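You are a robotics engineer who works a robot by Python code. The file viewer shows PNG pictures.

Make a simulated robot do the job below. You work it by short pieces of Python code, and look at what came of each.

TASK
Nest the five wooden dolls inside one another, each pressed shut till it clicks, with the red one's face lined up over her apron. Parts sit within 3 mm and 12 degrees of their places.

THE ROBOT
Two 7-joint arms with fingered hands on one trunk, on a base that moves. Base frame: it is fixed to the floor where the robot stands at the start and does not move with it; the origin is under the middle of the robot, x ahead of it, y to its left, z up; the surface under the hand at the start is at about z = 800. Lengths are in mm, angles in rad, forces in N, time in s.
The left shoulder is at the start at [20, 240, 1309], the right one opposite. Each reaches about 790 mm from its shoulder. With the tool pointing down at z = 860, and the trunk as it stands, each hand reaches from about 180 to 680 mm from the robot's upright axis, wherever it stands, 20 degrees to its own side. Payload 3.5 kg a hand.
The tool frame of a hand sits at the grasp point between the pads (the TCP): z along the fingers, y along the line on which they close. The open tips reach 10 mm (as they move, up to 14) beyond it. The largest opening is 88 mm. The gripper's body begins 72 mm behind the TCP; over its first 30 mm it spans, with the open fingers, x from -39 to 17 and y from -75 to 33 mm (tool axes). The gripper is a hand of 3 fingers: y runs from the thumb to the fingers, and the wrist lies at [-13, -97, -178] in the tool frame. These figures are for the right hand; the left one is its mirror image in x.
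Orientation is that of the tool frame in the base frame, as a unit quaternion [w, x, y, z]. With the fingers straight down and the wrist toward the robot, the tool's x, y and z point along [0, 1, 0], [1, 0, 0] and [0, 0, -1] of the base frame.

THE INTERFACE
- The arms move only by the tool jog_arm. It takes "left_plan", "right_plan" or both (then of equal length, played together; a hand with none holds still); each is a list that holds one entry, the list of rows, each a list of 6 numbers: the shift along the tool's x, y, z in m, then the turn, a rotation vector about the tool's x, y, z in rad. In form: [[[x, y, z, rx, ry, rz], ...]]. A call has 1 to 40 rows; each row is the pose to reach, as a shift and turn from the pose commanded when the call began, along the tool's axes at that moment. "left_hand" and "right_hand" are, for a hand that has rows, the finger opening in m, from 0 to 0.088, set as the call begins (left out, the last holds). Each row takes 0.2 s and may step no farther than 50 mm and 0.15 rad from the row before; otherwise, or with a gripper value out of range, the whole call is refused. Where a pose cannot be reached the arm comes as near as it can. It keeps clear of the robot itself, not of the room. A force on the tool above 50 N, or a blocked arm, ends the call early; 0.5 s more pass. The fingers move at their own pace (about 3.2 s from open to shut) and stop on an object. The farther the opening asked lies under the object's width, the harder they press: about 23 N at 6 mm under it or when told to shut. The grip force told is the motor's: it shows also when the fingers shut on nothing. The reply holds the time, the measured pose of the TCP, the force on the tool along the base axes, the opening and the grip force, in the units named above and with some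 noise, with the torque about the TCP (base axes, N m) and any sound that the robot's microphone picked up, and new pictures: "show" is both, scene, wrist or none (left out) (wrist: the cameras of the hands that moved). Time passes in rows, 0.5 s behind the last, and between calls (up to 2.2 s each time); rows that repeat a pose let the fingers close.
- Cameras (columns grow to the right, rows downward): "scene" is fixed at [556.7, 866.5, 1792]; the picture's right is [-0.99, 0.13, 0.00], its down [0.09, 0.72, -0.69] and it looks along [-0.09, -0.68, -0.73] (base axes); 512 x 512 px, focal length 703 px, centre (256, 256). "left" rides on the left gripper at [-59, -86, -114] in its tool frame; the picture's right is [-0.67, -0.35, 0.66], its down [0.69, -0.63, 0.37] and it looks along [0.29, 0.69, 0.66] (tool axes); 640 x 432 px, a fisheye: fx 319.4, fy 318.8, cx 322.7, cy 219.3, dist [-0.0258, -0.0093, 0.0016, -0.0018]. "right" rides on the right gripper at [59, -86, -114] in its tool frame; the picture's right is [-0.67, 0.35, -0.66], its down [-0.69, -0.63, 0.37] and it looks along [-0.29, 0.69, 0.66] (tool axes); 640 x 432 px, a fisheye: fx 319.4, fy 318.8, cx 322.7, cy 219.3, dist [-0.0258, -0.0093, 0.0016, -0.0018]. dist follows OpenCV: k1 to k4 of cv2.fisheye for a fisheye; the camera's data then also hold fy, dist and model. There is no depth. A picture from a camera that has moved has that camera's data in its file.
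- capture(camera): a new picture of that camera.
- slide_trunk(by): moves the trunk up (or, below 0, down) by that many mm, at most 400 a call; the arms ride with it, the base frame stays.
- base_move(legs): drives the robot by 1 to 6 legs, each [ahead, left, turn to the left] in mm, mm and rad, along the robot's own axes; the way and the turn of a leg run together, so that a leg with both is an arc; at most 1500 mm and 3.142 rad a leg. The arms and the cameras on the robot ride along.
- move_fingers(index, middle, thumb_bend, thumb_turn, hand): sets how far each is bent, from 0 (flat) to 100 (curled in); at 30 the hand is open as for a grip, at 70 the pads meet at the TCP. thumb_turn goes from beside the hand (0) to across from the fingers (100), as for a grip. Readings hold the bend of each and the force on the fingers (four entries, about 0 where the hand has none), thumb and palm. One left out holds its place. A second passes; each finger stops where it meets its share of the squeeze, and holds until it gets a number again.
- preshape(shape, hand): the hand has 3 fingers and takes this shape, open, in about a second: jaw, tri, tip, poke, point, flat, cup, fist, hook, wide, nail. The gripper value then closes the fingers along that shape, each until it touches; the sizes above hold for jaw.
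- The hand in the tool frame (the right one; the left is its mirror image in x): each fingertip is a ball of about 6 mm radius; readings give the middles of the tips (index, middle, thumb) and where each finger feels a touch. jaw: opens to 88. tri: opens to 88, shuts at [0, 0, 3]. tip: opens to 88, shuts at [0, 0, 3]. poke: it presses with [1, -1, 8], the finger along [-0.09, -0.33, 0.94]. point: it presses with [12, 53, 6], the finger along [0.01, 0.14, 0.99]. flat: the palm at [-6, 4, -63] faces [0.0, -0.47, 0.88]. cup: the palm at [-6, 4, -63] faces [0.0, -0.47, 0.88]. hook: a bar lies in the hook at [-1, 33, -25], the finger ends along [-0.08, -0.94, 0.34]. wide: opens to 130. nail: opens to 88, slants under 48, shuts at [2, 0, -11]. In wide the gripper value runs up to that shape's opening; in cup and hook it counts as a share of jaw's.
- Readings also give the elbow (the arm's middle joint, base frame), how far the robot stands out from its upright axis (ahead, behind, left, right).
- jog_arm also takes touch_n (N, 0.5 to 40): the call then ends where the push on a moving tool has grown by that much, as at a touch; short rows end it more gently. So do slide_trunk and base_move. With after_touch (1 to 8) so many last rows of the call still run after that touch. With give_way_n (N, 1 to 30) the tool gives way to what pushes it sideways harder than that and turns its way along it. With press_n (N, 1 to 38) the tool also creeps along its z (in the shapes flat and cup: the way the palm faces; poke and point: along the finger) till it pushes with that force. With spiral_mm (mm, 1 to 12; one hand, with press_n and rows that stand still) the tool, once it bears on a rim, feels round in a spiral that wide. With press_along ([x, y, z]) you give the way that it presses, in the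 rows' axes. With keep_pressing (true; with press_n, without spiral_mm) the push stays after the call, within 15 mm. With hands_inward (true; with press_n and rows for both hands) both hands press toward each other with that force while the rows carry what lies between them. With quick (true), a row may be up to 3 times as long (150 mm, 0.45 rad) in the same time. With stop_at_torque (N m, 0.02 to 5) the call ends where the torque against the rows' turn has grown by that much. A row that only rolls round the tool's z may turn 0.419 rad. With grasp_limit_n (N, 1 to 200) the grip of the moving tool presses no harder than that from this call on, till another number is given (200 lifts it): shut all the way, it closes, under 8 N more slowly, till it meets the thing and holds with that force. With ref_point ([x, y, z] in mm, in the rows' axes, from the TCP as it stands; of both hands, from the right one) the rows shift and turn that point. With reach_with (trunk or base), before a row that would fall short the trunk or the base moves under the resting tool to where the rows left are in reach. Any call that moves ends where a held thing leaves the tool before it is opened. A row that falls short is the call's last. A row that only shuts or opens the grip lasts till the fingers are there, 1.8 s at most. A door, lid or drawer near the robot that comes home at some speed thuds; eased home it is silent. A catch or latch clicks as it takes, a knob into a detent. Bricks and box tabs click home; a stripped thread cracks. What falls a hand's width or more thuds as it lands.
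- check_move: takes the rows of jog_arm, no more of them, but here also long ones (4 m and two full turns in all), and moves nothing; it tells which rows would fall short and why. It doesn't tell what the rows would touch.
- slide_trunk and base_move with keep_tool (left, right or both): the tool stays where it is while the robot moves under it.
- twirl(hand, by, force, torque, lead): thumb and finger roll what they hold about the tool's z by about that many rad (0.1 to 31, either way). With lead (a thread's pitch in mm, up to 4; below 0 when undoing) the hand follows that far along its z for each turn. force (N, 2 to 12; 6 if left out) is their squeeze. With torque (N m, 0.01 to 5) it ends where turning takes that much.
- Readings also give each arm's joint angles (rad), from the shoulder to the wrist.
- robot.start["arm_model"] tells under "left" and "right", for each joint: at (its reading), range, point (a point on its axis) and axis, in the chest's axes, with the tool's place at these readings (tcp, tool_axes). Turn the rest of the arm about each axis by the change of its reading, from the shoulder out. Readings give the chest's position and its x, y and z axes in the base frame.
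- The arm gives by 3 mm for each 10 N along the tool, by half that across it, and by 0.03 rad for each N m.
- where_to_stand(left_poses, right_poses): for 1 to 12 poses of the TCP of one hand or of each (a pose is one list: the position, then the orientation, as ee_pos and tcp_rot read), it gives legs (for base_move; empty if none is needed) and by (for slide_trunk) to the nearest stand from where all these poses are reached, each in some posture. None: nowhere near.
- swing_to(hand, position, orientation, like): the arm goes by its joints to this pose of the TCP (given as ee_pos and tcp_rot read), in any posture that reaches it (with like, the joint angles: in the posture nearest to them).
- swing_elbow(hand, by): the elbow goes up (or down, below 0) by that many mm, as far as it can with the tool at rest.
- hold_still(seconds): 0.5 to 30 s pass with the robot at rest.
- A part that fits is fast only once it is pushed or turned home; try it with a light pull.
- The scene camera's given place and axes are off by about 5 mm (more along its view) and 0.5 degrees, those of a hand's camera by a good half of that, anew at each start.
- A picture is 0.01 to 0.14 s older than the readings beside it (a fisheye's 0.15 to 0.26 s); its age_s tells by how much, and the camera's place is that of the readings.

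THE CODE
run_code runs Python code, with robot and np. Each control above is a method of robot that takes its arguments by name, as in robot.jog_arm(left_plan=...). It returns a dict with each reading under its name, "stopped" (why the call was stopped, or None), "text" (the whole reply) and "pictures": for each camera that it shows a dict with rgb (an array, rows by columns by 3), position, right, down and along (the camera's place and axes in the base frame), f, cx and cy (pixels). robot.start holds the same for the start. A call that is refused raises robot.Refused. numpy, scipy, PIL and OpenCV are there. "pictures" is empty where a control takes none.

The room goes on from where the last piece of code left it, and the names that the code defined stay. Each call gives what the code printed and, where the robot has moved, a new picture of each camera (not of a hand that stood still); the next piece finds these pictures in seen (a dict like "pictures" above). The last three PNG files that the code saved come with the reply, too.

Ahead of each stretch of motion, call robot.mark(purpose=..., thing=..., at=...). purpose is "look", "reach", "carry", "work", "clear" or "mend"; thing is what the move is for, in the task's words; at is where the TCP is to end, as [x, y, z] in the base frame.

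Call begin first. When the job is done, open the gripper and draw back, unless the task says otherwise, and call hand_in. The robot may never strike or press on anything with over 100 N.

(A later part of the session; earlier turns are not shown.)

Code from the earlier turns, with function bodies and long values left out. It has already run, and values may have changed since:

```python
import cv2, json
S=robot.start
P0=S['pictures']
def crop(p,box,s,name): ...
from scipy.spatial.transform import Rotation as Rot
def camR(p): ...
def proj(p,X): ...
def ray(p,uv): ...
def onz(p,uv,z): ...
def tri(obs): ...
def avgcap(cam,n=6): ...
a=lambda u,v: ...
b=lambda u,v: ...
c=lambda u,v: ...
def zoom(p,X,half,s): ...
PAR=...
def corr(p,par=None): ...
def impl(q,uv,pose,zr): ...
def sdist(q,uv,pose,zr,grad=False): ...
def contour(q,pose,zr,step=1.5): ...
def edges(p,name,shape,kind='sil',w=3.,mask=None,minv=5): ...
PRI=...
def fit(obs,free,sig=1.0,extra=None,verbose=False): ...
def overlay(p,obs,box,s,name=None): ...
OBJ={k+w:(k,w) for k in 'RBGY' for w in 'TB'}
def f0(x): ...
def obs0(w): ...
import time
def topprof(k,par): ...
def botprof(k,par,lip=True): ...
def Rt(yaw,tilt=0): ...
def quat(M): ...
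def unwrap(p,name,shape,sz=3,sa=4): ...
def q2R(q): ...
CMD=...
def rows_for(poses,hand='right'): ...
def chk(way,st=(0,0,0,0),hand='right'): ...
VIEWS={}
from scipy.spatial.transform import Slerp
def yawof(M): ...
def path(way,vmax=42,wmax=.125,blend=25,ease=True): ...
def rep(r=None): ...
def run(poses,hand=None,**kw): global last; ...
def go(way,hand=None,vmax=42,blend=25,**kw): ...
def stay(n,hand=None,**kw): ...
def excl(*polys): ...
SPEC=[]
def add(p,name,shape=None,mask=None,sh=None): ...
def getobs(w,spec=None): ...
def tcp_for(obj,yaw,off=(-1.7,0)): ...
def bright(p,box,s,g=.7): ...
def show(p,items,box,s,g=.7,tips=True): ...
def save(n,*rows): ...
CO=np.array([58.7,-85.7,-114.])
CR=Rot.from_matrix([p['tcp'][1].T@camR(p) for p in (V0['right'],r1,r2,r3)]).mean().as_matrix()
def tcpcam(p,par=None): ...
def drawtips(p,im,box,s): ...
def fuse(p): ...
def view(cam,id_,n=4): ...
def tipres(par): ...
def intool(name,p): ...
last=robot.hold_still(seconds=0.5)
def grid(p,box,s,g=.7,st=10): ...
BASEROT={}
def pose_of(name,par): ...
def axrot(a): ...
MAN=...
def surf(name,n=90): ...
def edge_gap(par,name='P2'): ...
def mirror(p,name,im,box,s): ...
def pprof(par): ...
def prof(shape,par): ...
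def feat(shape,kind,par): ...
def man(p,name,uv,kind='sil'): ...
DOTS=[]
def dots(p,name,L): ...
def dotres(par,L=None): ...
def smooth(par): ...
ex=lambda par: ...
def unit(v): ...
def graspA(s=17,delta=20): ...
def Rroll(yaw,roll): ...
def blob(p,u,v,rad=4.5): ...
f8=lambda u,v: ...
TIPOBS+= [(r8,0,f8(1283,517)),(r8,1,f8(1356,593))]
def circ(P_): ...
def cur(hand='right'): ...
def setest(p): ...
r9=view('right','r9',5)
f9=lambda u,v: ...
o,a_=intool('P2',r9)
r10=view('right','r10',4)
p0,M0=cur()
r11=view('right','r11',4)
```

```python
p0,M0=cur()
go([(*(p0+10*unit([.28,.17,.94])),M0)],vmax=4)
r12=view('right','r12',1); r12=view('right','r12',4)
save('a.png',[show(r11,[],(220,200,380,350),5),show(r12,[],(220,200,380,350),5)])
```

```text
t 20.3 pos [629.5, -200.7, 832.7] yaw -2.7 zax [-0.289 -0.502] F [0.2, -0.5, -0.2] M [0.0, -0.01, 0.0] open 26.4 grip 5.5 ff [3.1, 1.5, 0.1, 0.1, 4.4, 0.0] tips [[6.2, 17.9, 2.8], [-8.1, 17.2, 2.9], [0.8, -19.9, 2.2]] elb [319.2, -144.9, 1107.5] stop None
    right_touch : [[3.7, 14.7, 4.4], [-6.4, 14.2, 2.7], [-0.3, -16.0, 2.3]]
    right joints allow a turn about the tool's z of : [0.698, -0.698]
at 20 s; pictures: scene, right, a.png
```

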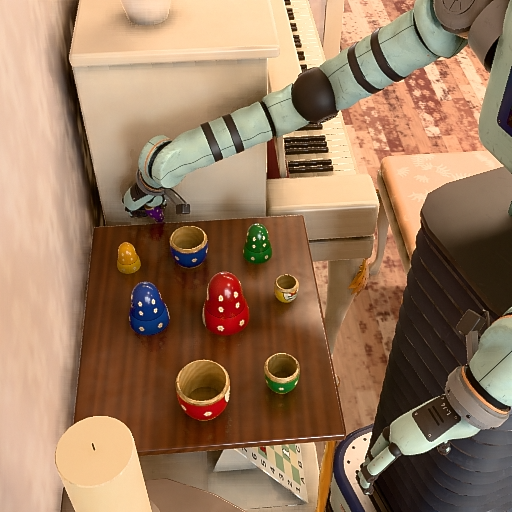

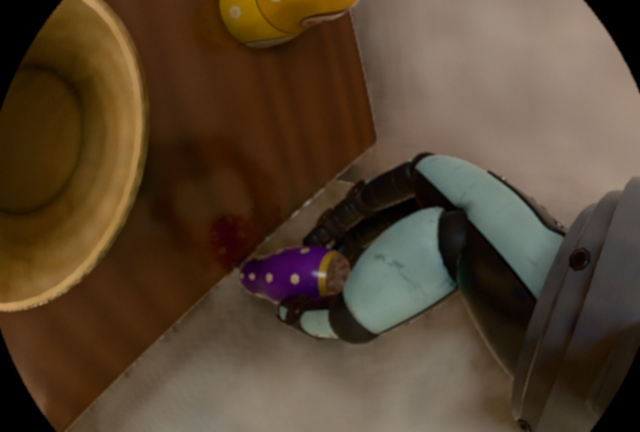

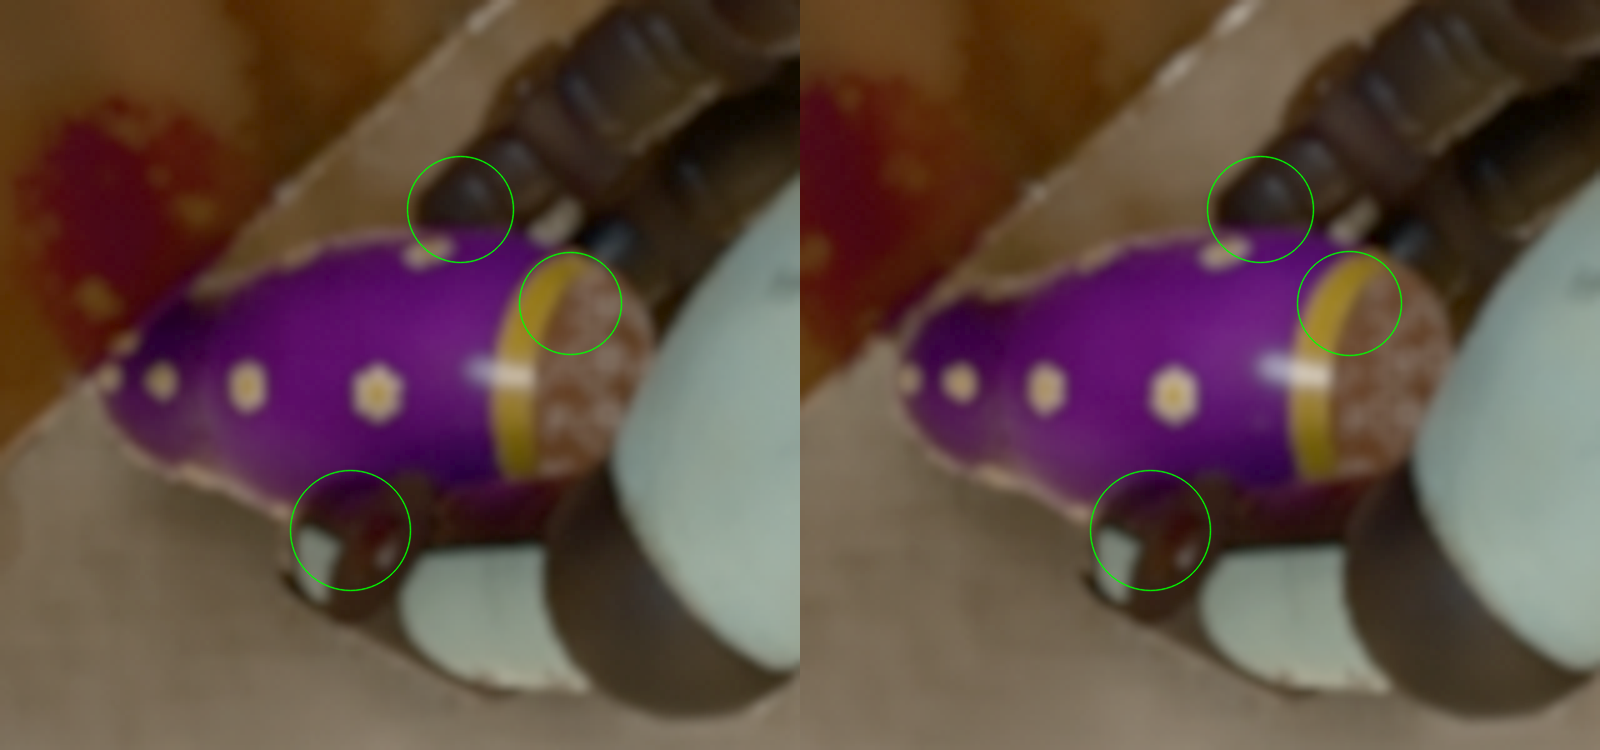

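```python
def path(way,vmax=42,wmax=.125,blend=25,ease=True,hand='right',n=None):
    p0,R0=cur(hand); P=[p0]+[np.array(w[:3],float) for w in way]; Rs=[R0]
    for w in way: Rs.append(Rs[-1] if len(w)<4 else (Rt(w[3]) if np.isscalar(w[3]) else w[3]))
    vs=[w[4] if len(w)>4 else vmax for w in way]
    Rs=Rot.from_matrix(Rs); L=[max(np.linalg.norm(P[i+1]-P[i])/vs[i],(Rs[i].inv()*Rs[i+1]).magnitude()/wmax,1e-3) for i in range(len(way))]
    s=np.r_[0,np.cumsum(L)]; sl=Slerp(s,Rs); P=np.array(P); T=s[-1]
    n=n or max(2,int(np.ceil(T+(1.4 if ease else 0)))); v=np.ones(n)
    if ease and n>=4: v[0]=.55;v[-1]=.35;v[-2]=.7
    u=np.minimum(np.cumsum(v)/v.sum()*T,T); out=[]
    for t in u:
        h=max(0,min(blend/vmax,t,T-t)); tt=np.clip(np.linspace(t-h,t+h,9),0,T)
        out.append((np.array([np.interp(tt,s,P[:,k]).mean() for k in range(3)]),sl(tt).mean().as_matrix()))
    return out
def rep(r=None,h='right'):
    r=r or last; M=q2R(r[h+'_tcp_rot'])
    print(h,'t',r['time'],'pos',r[h+'_ee_pos'],'yaw',round(yawof(M),1),'zax',M[:2,2].round(3),'F',r[h+'_wrist_force'],'M',r[h+'_moment'],'open',r[h+'_opening'],'grip',r[h+'_gripper_force'],'ff',r[h+'_finger forces'],'tips',r[h+'_fingertips'],'elb',r[h+'_elbow'],'stop',r['stopped'])
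    o='left' if h=='right' else 'right'
    for k in r:
        if k not in S and not k.startswith(o) and 'joints allow' not in k: print('   ',k,':',r[k])
def run2(R_=None,L_=None,rh=None,lh=None,**kw):
    global last
    for h,P_,op in (('right',R_,rh),('left',L_,lh)):
        if P_ is None: continue
        CMD[h]=cur(h); kw[h+'_plan']=[rows_for(P_,h)]
        if op is not None: kw[h+'_hand']=op/1000
    last=robot.jog_arm(**kw)
    if R_: rep()
    if L_: rep(h='left')
    return last
def check2(R_=None,L_=None):
    kw={}
    for h,P_ in (('right',R_),('left',L_)):
        if P_ is not None: CMD[h]=cur(h); kw[h+'_plan']=[rows_for(P_,h)]
    t=robot.check_move(**kw)['text'].split('\n')[0]; print(t); return t.startswith('every')
p0,M0=cur(); H=np.array([562,225,985.]); MR=Rroll(10,80)
PR=path([(*(p0+30*unit([.26,.24,.94])),M0,16),(640,-155,925,M0,30),(612,10,1015,Rroll(3,12)),(*H,MR)],vmax=36,wmax=.115)
ax=MR@[.343,0,.939]; head=H+MR@[8.5,-.8,31.7]; ML=Rroll(10,80+20-180); print(ax,ML[:,2],head)
PL=path([(*(head+130*ax+[-25,0,15]),Rroll(11,-65)),(*(head+60*ax),ML)],hand='left',n=len(PR)); print(len(PR))
if check2(PR,PL):
    robot.mark(purpose='mend',thing='smallest (purple) doll, passed to the left hand to turn her upright',at=[float(v) for v in H])
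    run2(PR,PL,lh=40)
```

```text
[-0.17092117  0.96934214  0.17473342] [ 0.17101007 -0.96984631 -0.17364818] [555.53482816 257.05879511 987.86621867]
24
every row is in reach
right t 26.2 pos [562.6, 225.2, 987.7] yaw 9.7 zax [-0.165  0.97 ] F [-1.0, 0.1, -0.2] M [-0.01, -0.02, 0.01] open 24.3 grip 4.6 ff [3.2, 1.3, 0.0, 0.0, 4.2, 0.1] tips [[4.9, 17.3, 4.6], [-8.8, 17.9, 3.0], [-0.1, -20.2, 2.7]] elb [230.9, -72.1, 1031.3] stop None
    right_touch : [[3.9, 14.4, 3.8], [-6.1, 13.9, 3.6], [-0.3, -17.0, 3.7]]
left t 26.2 pos [544.8, 316.1, 999.5] yaw 10.2 zax [ 0.176 -0.969] F [-0.4, 0.0, 0.8] M [0.05, 0.01, 0.04] open 40.1 grip 0.1 ff [0.1, 0.1, 0.0, 0.1, 0.0, 0.0] tips [[-5.4, 26.3, 2.9], [9.0, 26.3, 2.7], [-0.5, -26.8, 2.3]] elb [130.1, 480.5, 1050.2] stop None
at 26 s; pictures: scene, right, left
```

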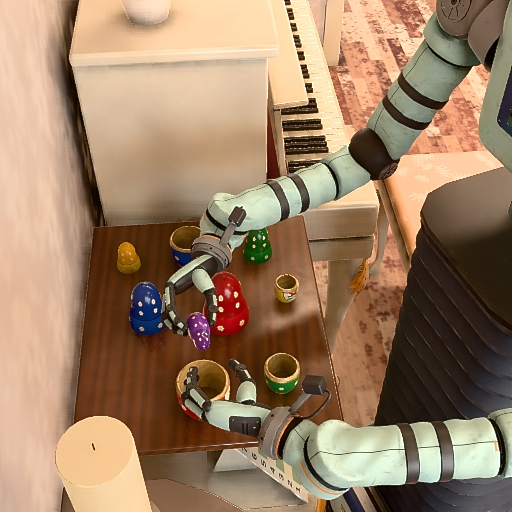

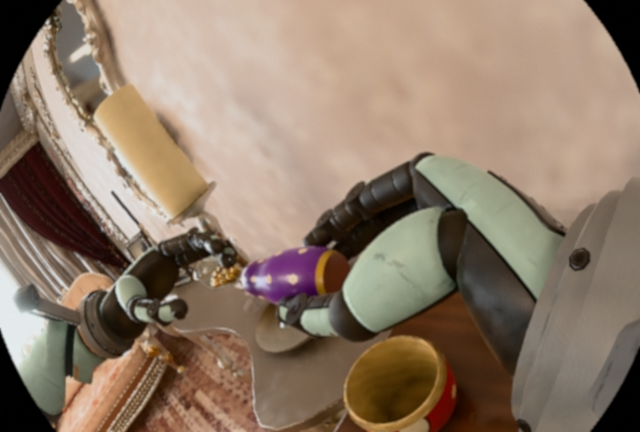

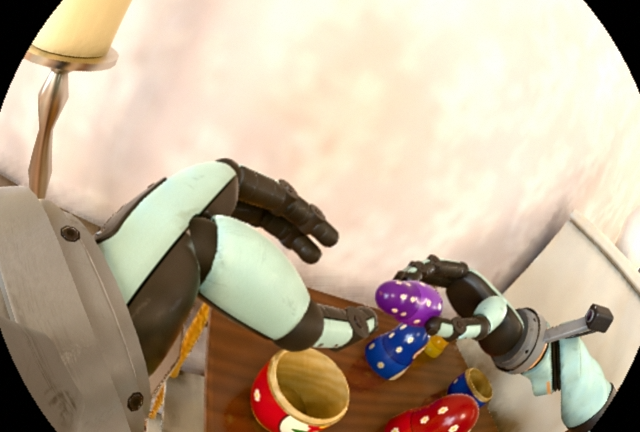

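```python
COs={'right':CO,'left':CO*[-1,1,1]}
CRs={'right':CR,'left':Rot.from_matrix([q2R(S['left_tcp_rot']).T@camR(P0['left']),q2R(last['left_tcp_rot']).T@camR(seen['left'])]).mean().as_matrix()}
print(CRs['left'].T.round(4),CR.T.round(4))
def tcpcam(p,par=None):
    R1=camR(p); pos=p['position']
    if par is not None and p.get('id'):
        e=par['v_'+p['id']]; pos=pos+e[:3]; R1=Rot.from_rotvec(e[3:]*1e-3).as_matrix()@R1
    M=R1@CRs[p['cam']].T; return pos-M@COs[p['cam']],M
def view(cam,id_,n=4):
    if cam!='scene':
        for _ in range(3): robot.capture(camera=cam)
    p=avgcap(cam,n)[0]; p['cam']=cam; p['id']=id_ if cam!='scene' else None; h='left' if cam=='left' else 'right'
    p['tcp']=(np.array(last[h+'_ee_pos']),q2R(last[h+'_tcp_rot'])); p['tips']=np.array(last[h+'_fingertips'])
    if cam!='scene':
        t,M=p['tcp']; p['position']=(p['position']+t+M@COs[cam])/2
        PAR['v_'+id_]=np.zeros(6); PRI['v_'+id_]=(np.zeros(6),np.array([.9,.9,.9,1.2,1.2,1.2]))
    VIEWS[id_]=p; return p
def drawtips(p,im,box,s):
    q=corr(p); t,M=tcpcam(p,PAR) if p['cam']!='scene' else p['tcp']
    for tp in p['tips']:
        X=t+M@tp; uv=proj(q,X)[0]; rad=5/np.linalg.norm(X-q['position'])*q['f']
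        cv2.circle(im,tuple(int(v) for v in (uv-box[:2])*s),int(rad*s),(0,255,0),1,cv2.LINE_AA)
    return im
r13=view('right','r13'); l13=view('left','l13'); s13=view('scene','s13')
def carry(new,old,pold,pnew):
    t0,M0=tcpcam(pold,PAR); t1,M1=tcpcam(pnew,PAR); o,A=pose_of(old,PAR); D=M1@M0.T
    PAR[new]=np.r_[t1+D@(o-t0),0,0]; BASEROT[new]=D@A; OBJ[new]=OBJ[old]
    if 'az_'+old in PAR: PAR['az_'+new]=PAR['az_'+old].copy()
carry('P3','P2',r9,r13)
def showdots(p,name,box,s):
    im=show(p,[name],box,s); o,A=pose_of(name,PAR); z,r=pprof(PAR); q=corr(p)
    for row in range(4):
        for col in range(-3,4):
            a_=np.radians(PAR['az_'+name][0]+57.6*col); zz=PAR['dz'][row]; rr=np.interp(zz,z,r); X=o+A@[rr*np.cos(a_),rr*np.sin(a_),zz]
            if unit(q['position']-X)@(A@[np.cos(a_),np.sin(a_),0])>.1:
                uv=tuple(int(v) for v in (proj(q,X)[0]-box[:2])*s); cv2.circle(im,uv,3,(255,0,0),-1); cv2.putText(im,f'{row},{col}',uv,0,.5,(0,255,0),1)
    return im
save('a.png',showdots(l13,'P3',(290,215,470,355),8)); save('b.png',showdots(r13,'P3',(150,220,370,340),7)); save('c.png',showdots(s13,'P3',(165,295,260,395),10))
```

```text
[[-0.6698 -0.3502  0.6548]
 [ 0.6859 -0.6298  0.3647]
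 [ 0.2846  0.6934  0.662 ]] [[-0.6698  0.3481 -0.6559]
 [-0.6856 -0.629   0.3663]
 [-0.2851  0.6951  0.66  ]]
at 26 s; pictures: a.png, b.png, c.png
```

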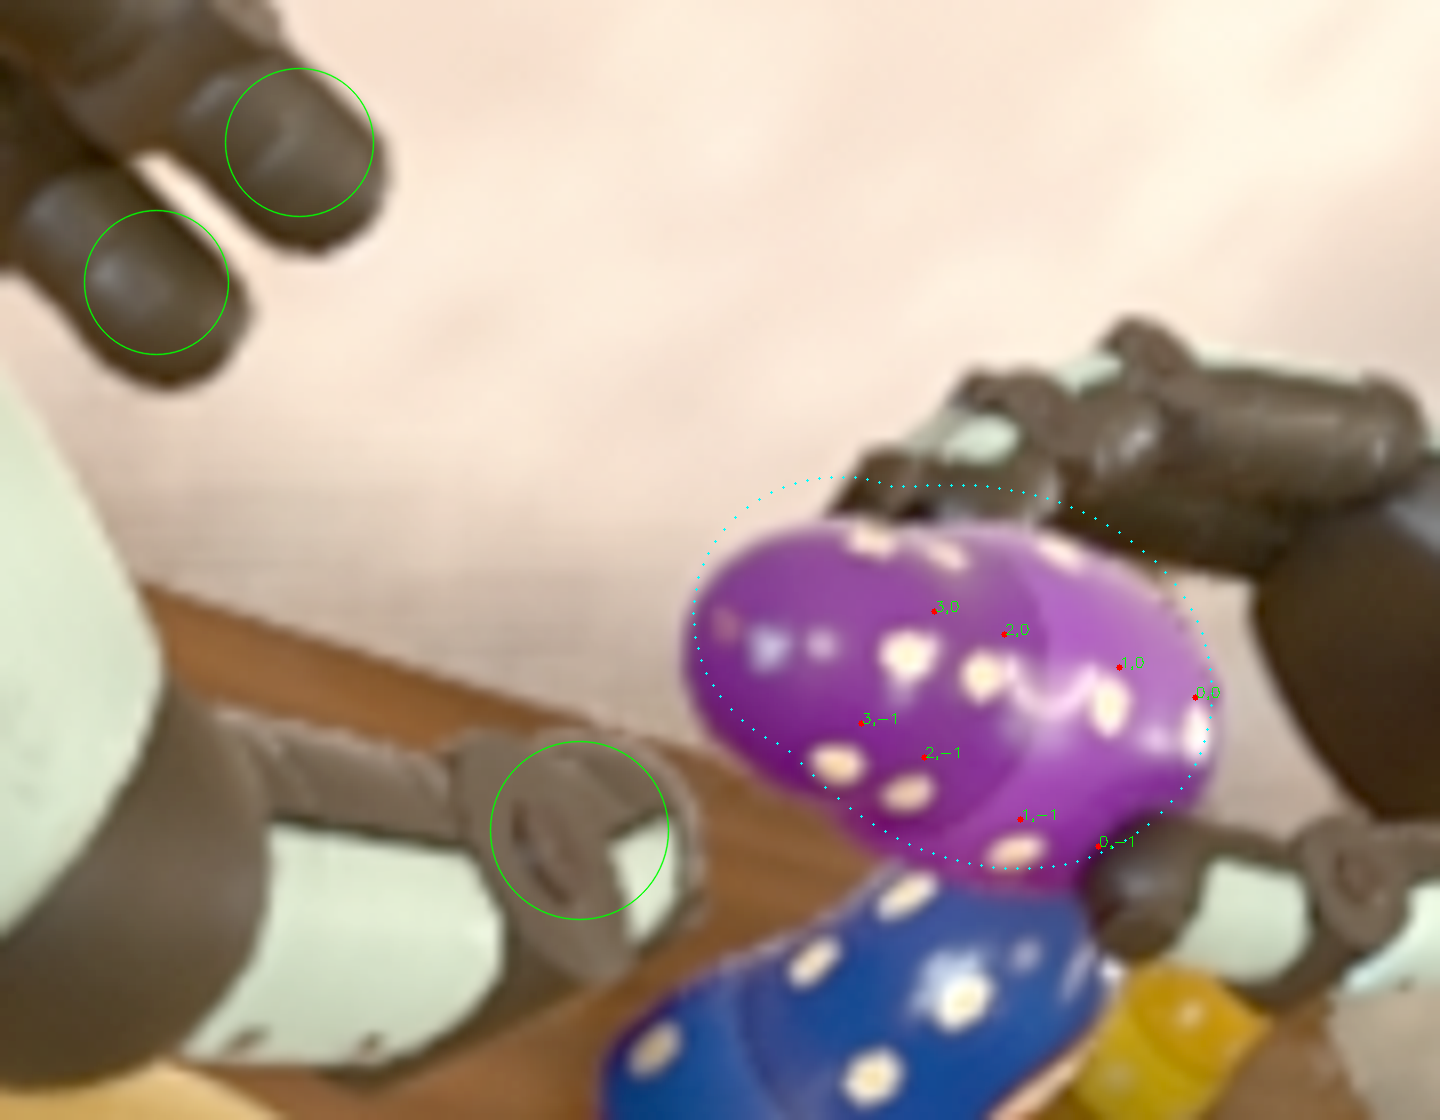

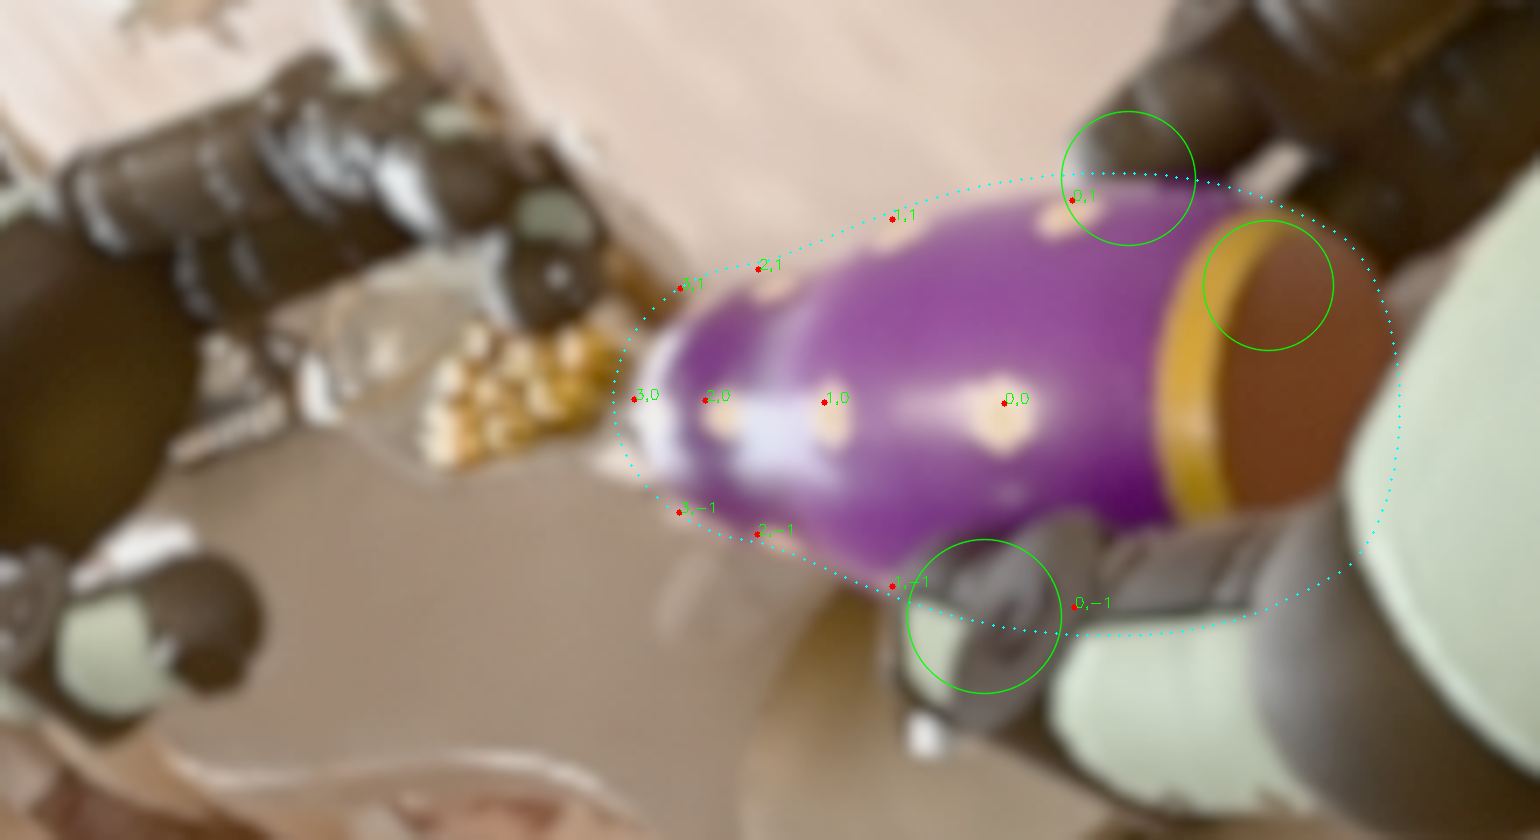

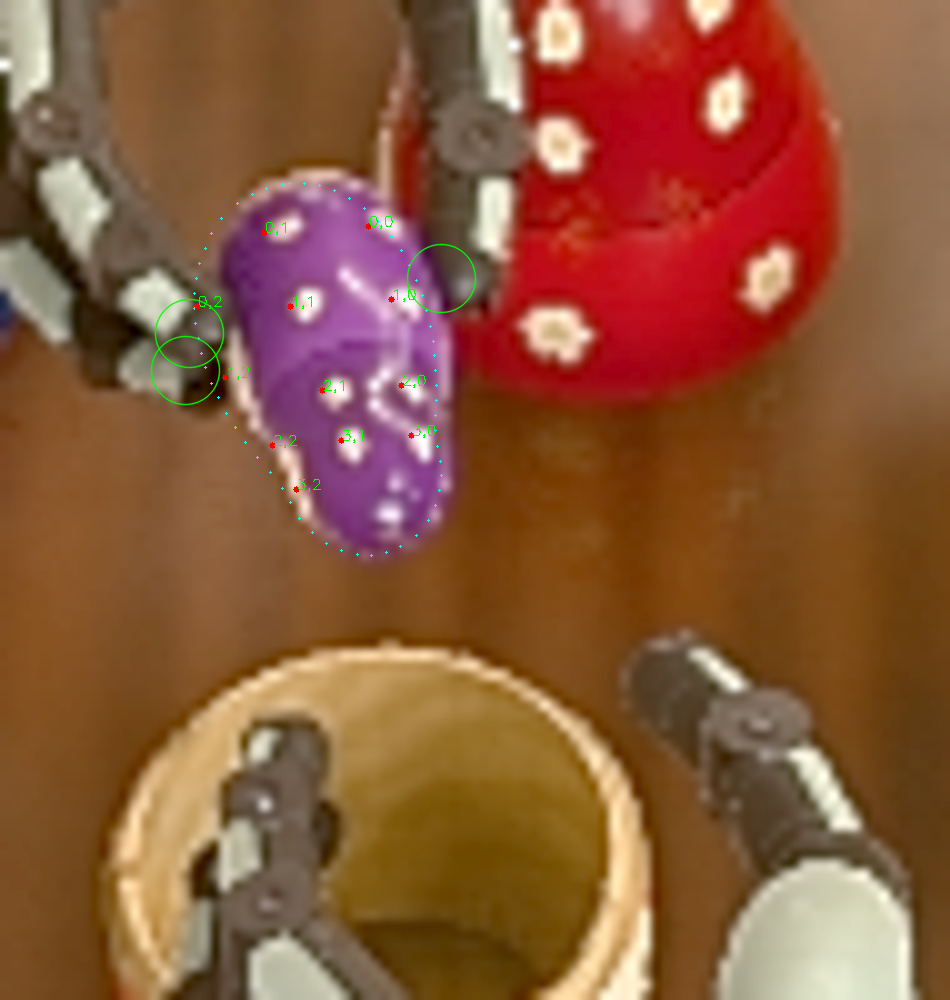

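```python
fl=lambda u,v:(290+u/8,215+v/8); fr=lambda u,v:(150+u/7,220+v/7); fs=lambda u,v:(165+u/10,295+v/10)
TIPOBS+=[(l13,0,fl(312,180)),(l13,1,fl(172,315))]
dots(l13,'P3',[(3,0,*fl(907,656)),(2,0,*fl(983,677)),(1,0,*fl(1109,705)),(0,0,*fl(1196,732)),(3,-1,*fl(838,764)),(2,-1,*fl(907,793)),(1,-1,*fl(1016,851)),(3,1,*fl(872,542)),(2,1,*fl(945,555))])
dots(r13,'P3',[(0,0,*fr(1003,415)),(1,0,*fr(831,414)),(2,0,*fr(722,414)),(0,1,*fr(1068,217))])
dots(s13,'P3',[(0,1,*fs(283,226)),(1,1,*fs(307,303)),(2,1,*fs(336,390)),(3,1,*fs(351,444))])
add(l13,'P3',mask=lambda e:~((e[:,0]>424)&(e[:,1]>314))); add(s13,'P3'); add(l13,'RB',mask=lambda e:e[:,1]>356); add(r13,'RB',mask=lambda e:(e[:,1]>342)|(e[:,0]>400)); add(l13,'BT',mask=lambda e:(e[:,1]>335)&(e[:,0]<420))
add(r13,'P3',mask=lambda e:((e[:,0]<302)&(e[:,0]>250)&(e[:,1]<270))|((e[:,0]<276)&(e[:,0]>245)&(e[:,1]>285)))
CROSS=[(r13,l13,2,fr(205,622)),(r13,l13,1,fr(555,280)),(l13,r13,2,fl(1145,885))]
def crossres(par):
    out=[]
    for p,ph,i,uv in CROSS:
        t,M=tcpcam(ph,par); out.append((proj(corr(p,par),t+M@ph['tips'][i])[0]-uv)/2.)
    return np.concatenate(out)
ex=lambda par: np.r_[tipres(par),dotres(par),smooth(par),crossres(par)]
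fit([],['P3','az_P3','cam_left','v_l13','v_r13'],extra=ex)
t0=time.time()
for w in (3,1.5):
    O=getobs(w); fit(O+MAN*3,list(PAR),extra=ex)
print(time.time()-t0)
for k in('tz','cam_scene','cam_right','cam_left','sP','P3','v_r13','v_l13','YB'): print(k,PAR[k].round(2))
print((dotres(PAR)*.5).round(1).tolist()[-34:],(crossres(PAR)*2).round(1),(tipres(PAR)*1.5).round(1))
print('in left',intool('P3',l13),'in right',intool('P3',r13))
save('a.png',showdots(l13,'P3',(240,215,470,432),6))
```

```text
35.06328773498535
tz [800.84]
cam_scene [-4.6   1.13 10.25  6.31  4.35  2.57]
cam_right [-0.24  1.8   2.07 -1.31  1.98  0.56]
cam_left [-0.91 -0.52  0.05  0.33 -2.34  2.95]
sP [62.91 11.74 14.45 15.84 15.83 14.76 13.25 11.59 10.47]
P3 [562.91 211.3  983.82   5.78  -3.38]
v_r13 [-0.55  0.49  0.38  0.25 -0.02  0.38]
v_l13 [ 0.24 -0.36  0.6  -0.01 -0.01 -0.03]
YB [395.02  32.56]
[0.2, -0.1, 0.1, -0.2, 0.1, -0.1, 0.2, -0.2, 0.2, -0.1, 0.2, -0.1, -0.1, -0.0, 0.2, 0.3, -0.1, -0.1, -0.2, 0.2, 0.1, 0.4, 0.4, 0.3, 0.4, -0.4, 0.3, 0.0, 0.2, 0.2, 0.2, 0.3, 0.3, 0.1] [-1.1  0.5 -1.4  1.3 -0.2 -0.9] [ 0.4  0.3 -0.2  0.1  1.3  0.5 -0.1 -0.8 -1.1  0.  -0.2  0.4 -0.8 -0.9
 -1.2 -0.3]
in left (array([ -2.49173341,  -0.64956749, 107.20904892]), array([ 0.05709656,  0.04554815, -0.99732911])) in right (array([ -6.48396682,  -1.61857601, -13.727712  ]), array([0.28930885, 0.03975154, 0.95641006]))
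at 26 s; pictures: a.png
```

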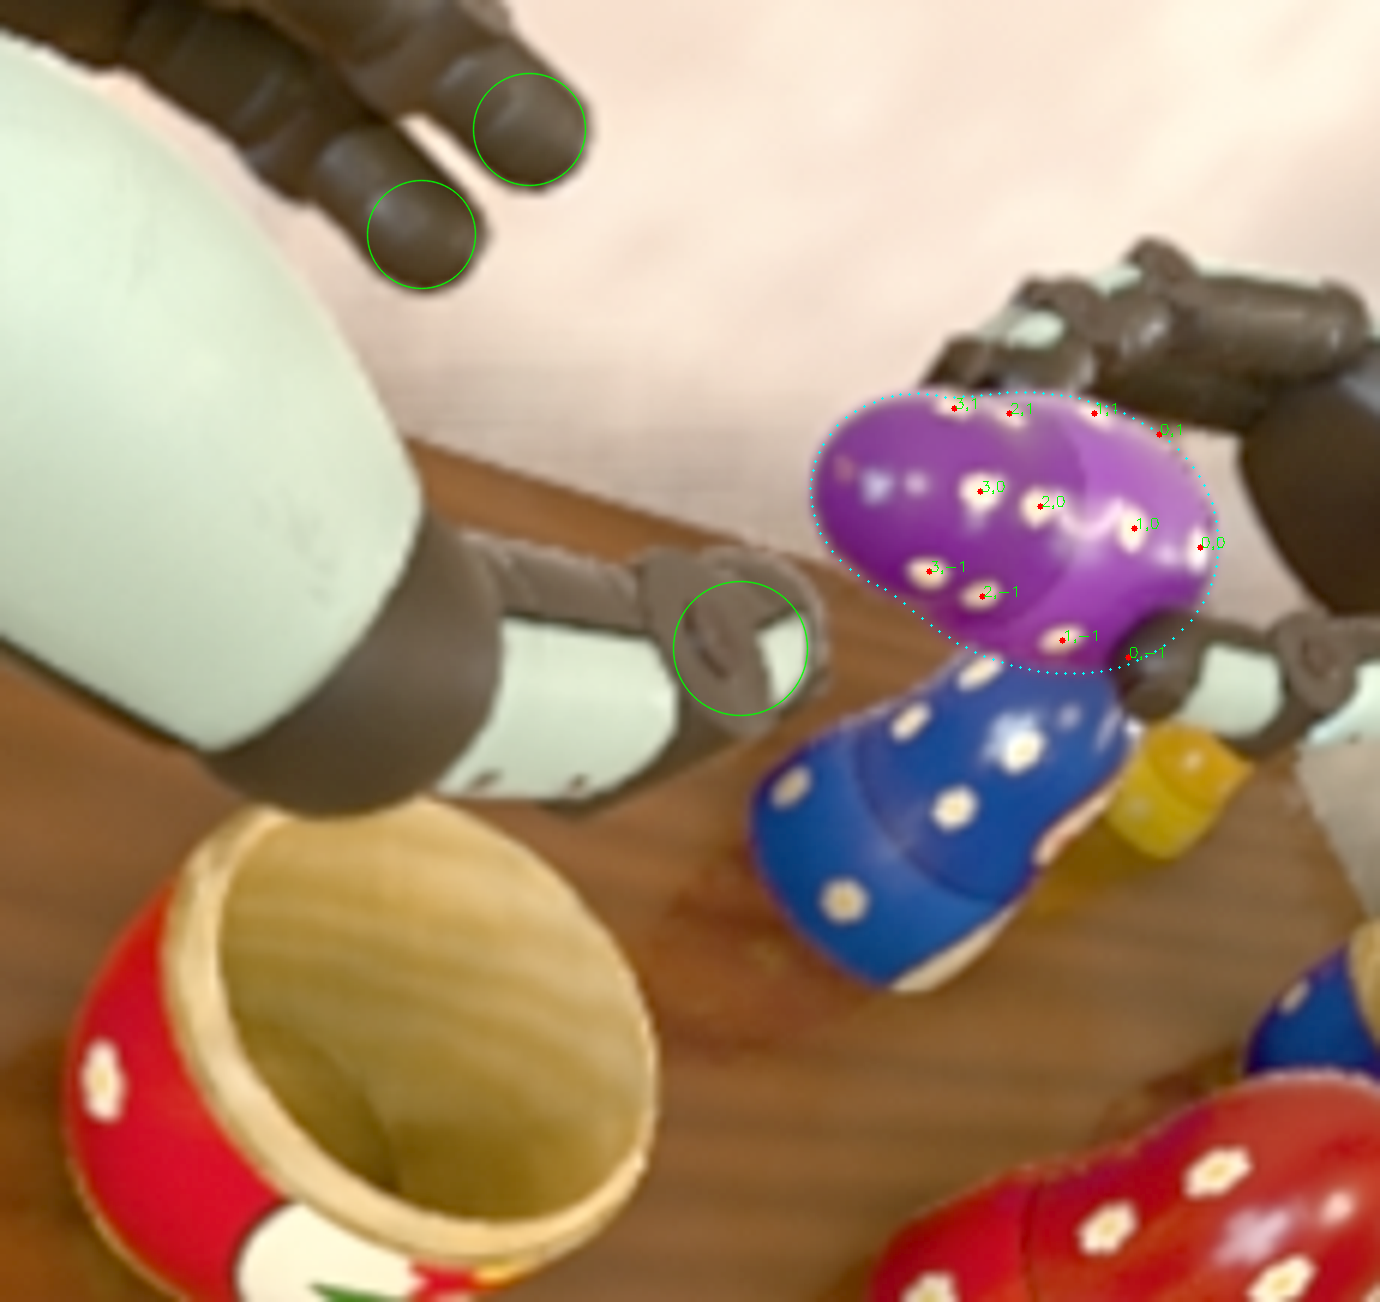

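```python
setest(l13); o,A=pose_of('P3',PAR); a_=A[:,2]; M0=cur('left')[1]
z=-a_; y=unit(M0[:,1]-z*(M0[:,1]@z)); ML=np.array([np.cross(y,z),y,z]).T
gl=o+46*a_-ML@[1.2,-1.0,2.5]
robot.mark(purpose='mend',thing='smallest (purple) doll, taken by the head with the left hand',at=[float(v) for v in gl])
run2(None,path([(*gl,ML)],vmax=18,hand='left'),lh=31)
r14=view('right','r14'); l14=view('left','l14'); s14=view('scene','s14')
carry('P4','P3',r13,r14)
save('a.png',showdots(l14,'P4',(280,215,420,345),8)); save('b.png',showdots(r14,'P4',(190,220,370,340),7)); save('c.png',showdots(s14,'P4',(165,295,260,395),10))
```

```text
left t 27.6 pos [557.3, 260.5, 991.2] yaw 7.5 zax [ 0.13  -0.985] F [1.3, 0.2, -0.2] M [0.04, -0.02, -0.02] open 29.4 grip 0.2 ff [0.0, 0.0, 0.0, 0.0, 0.1, 0.1] tips [[-5.0, 21.3, 2.6], [8.5, 21.2, 3.4], [0.9, -22.3, 3.6]] elb [155.7, 450.0, 1058.8] stop None
at 28 s; pictures: scene, left, a.png, b.png, c.png
```

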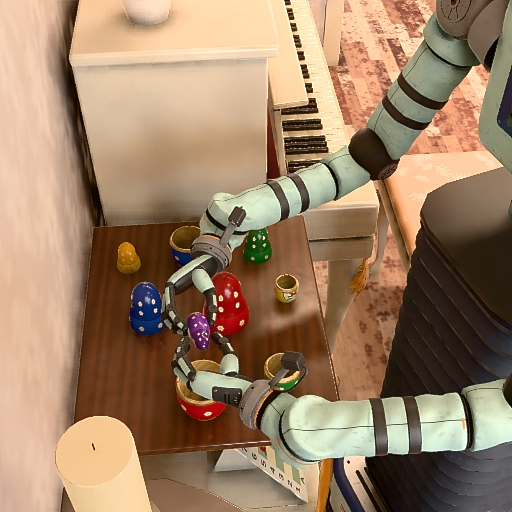

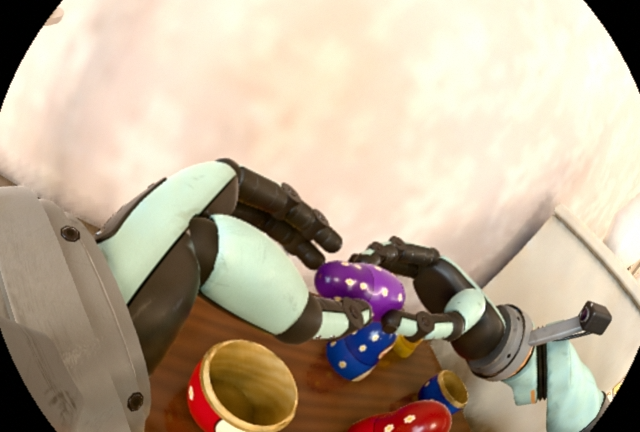

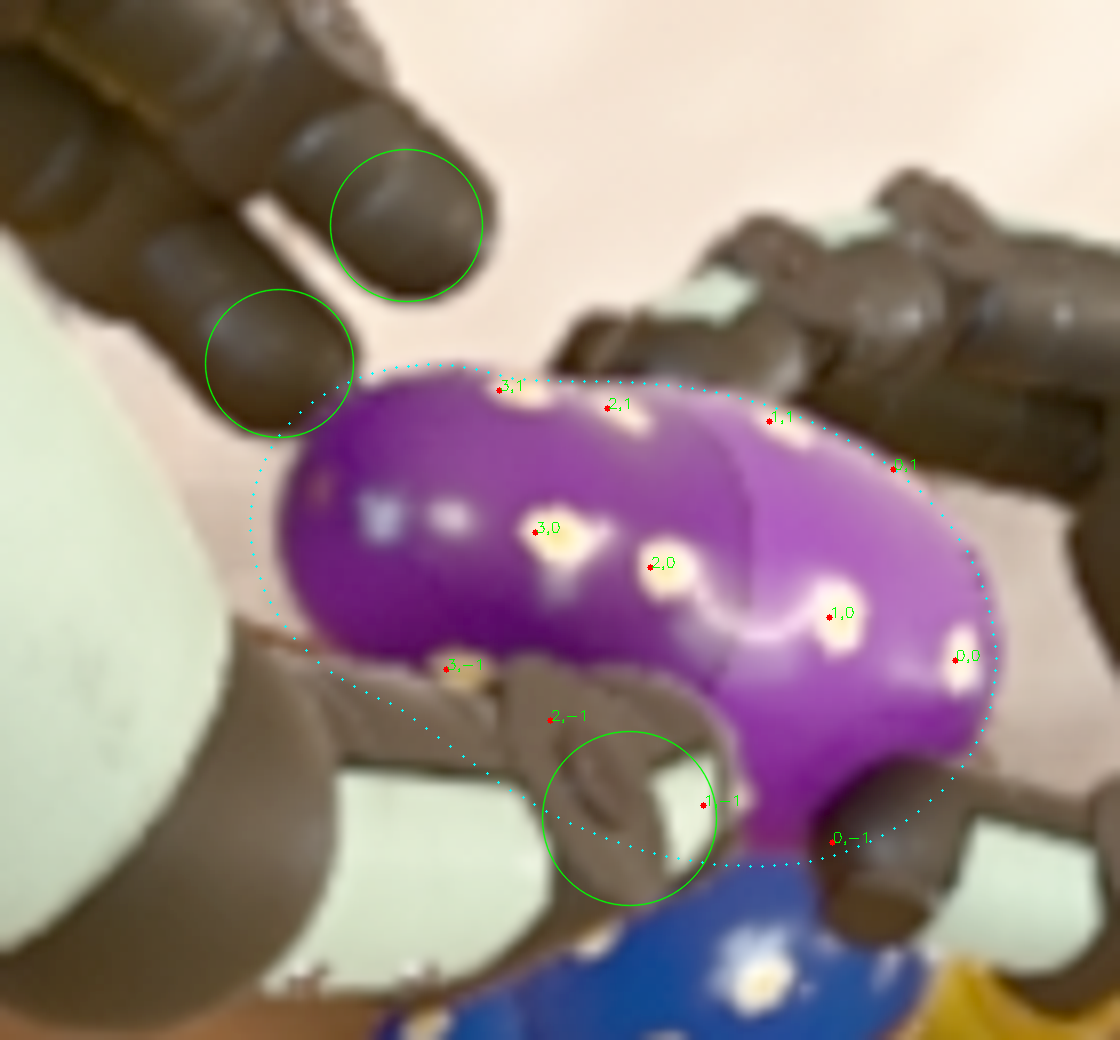

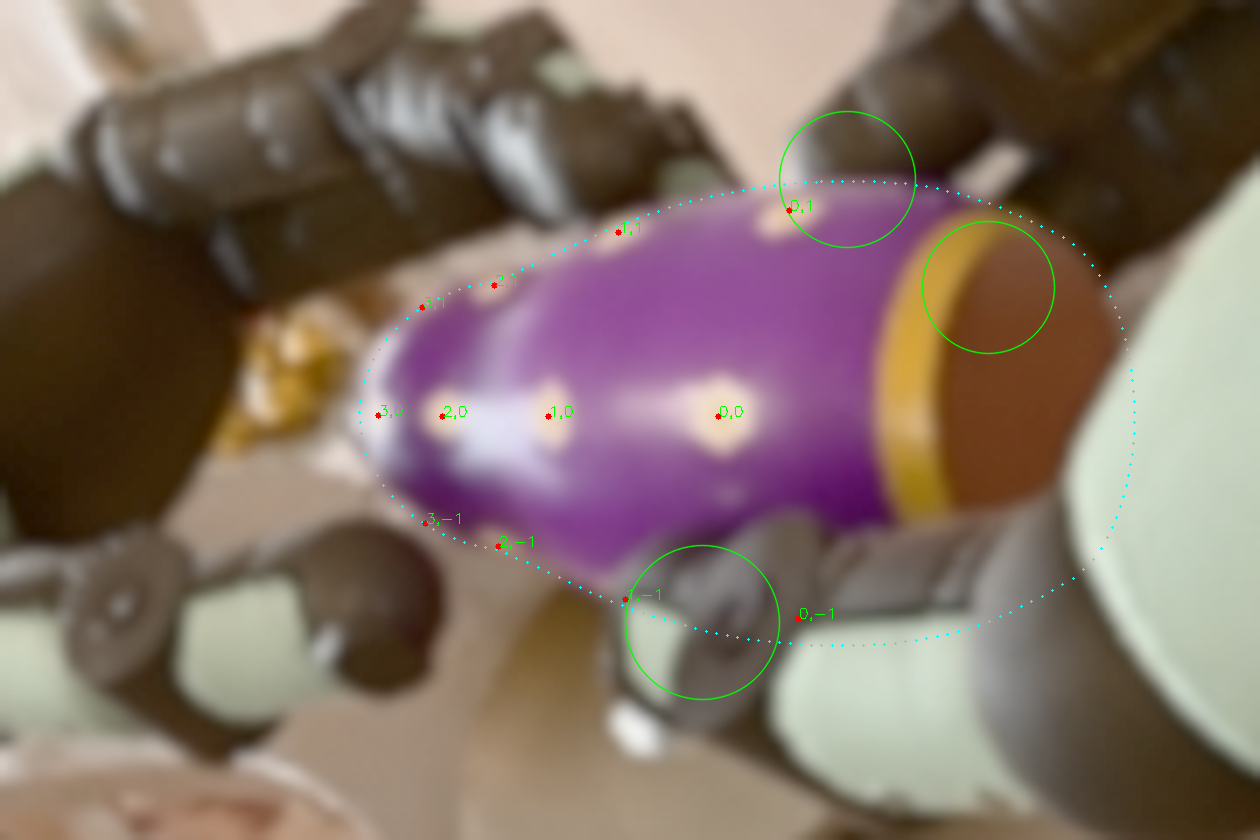

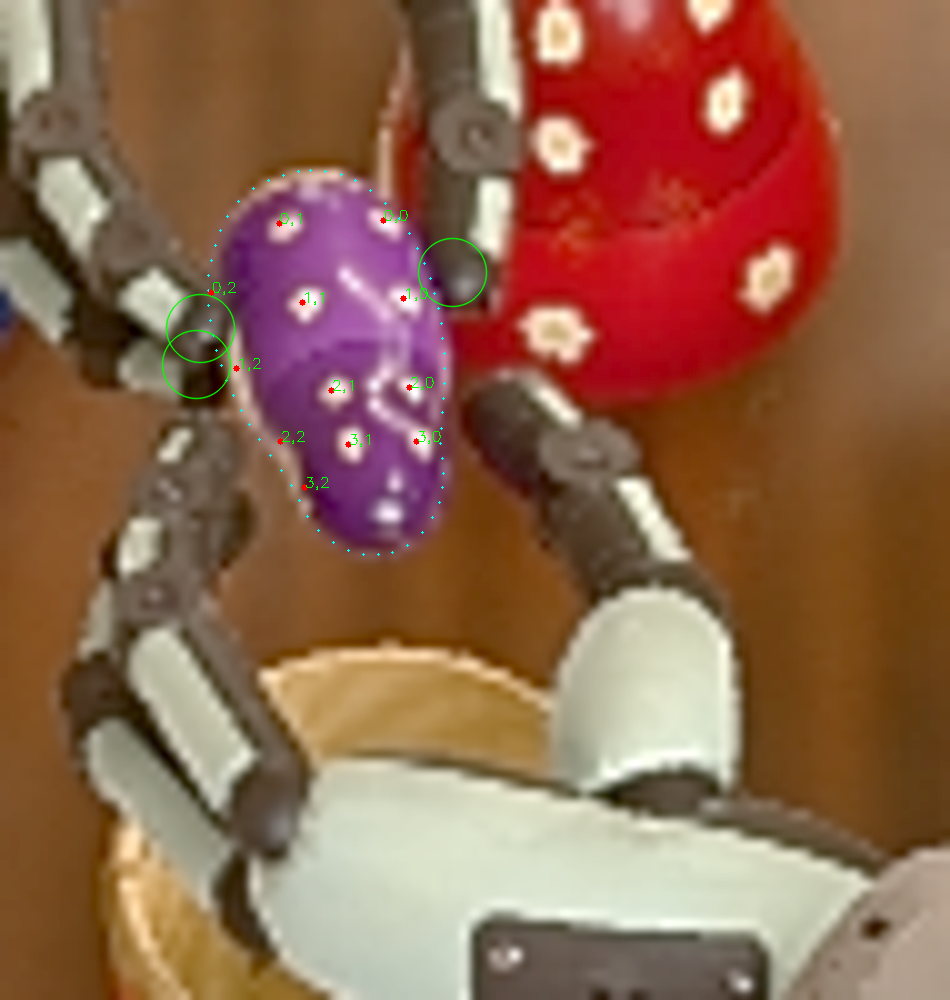

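```python
fl=lambda u,v:(280+u/8,215+v/8)
n0=len(DOTS); dots(l14,'P3',[(3,0,*fl(556,537)),(2,0,*fl(667,570)),(1,0,*fl(839,617)),(0,0,*fl(961,661)),(2,1,*fl(622,413))])
add(l14,'P3',mask=lambda e:(e[:,1]<292)|((e[:,0]>395)&(e[:,1]<306)))
CROSS.append((r13,l14,2,(190+378/7,220+607/7)))
for w in (3,1.5):
    O=getobs(w,SPEC[-1:]); fit(O,['v_l14'],extra=lambda par:np.r_[dotres(par,DOTS[n0:]),crossres(par)],verbose=True)
print((dotres(PAR,DOTS[n0:])*.5).round(1),(crossres(PAR)*2).round(1))
o,a_=intool('P3',l14); print(o,a_)
for tp in np.array([[-5.2,21.3,2.8],[9,21.2,3],[0,-22.3,2.5]]):
    s_=(tp-o)@a_; print('s',s_.round(1),'rel',(tp-o-s_*a_).round(1))
```

```text
median res 0.388 n 73
v_l14 [-0.43  1.55  0.07 -0.12  0.04 -0.11] +- [0.39 0.41 0.29 1.15 1.18 1.16]
median res 0.403 n 88
v_l14 [-0.7   1.91  0.22 -0.21  0.05 -0.09] +- [0.37 0.37 0.28 1.15 1.18 1.16]
[-0.1 -0.3 -0.4 -0.1  0.2  0.3  0.5  0.  -0.1  0.2] [-1.1  0.5 -1.4  1.3 -0.2 -0.9 -0.2  2.3]
[ 1.53468932 -0.95804935 51.60862144] [ 4.30149040e-04  1.68451669e-03 -9.99998489e-01]
s 48.8 rel [-6.8 22.2  0. ]
s 48.6 rel [ 7.4 22.1  0. ]
s 49.1 rel [ -1.6 -21.4  -0. ]
at 28 s; pictures: none, as the robot has not moved
```

```python
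p0,M0=cur('left'); p1=p0+M0@[0.2,0,2.5]
run2(None,[(p1,M0)]*5,lh=12.3,grasp_limit_n=6)
l15=view('left','l15'); r15=view('right','r15')
save('a.png',[show(l14,[],(280,215,420,345),6),show(l15,[],(280,215,420,345),6)],show(r15,['P3'],(190,220,370,340),6))
print(last['right_finger forces'],last['right_gripper_force'],last['right_wrist_force'])
```

```text
left t 29.0 pos [559.1, 257.9, 990.5] yaw 7.7 zax [ 0.132 -0.984] F [-1.0, -0.7, -0.8] M [0.01, 0.02, 0.02] open 18.9 grip 6.6 ff [2.1, 1.6, 0.0, 0.1, 5.0, 0.1] tips [[-5.1, 13.3, 2.8], [8.4, 13.2, 2.9], [0.6, -16.8, 2.0]] elb [157.7, 446.7, 1059.2] stop None
    left_mean force : [-1.42, -0.1, 0.27]
    left_touch : [[-2.7, 9.0, 2.5], [6.6, 11.2, 3.8], [0.3, -11.1, 3.2]]
[3.9, 1.3, 0.0, 0.0, 3.4, 0.0] 4.5 [1.4, 0.4, -0.1]
at 29 s; pictures: scene, left, a.png
```

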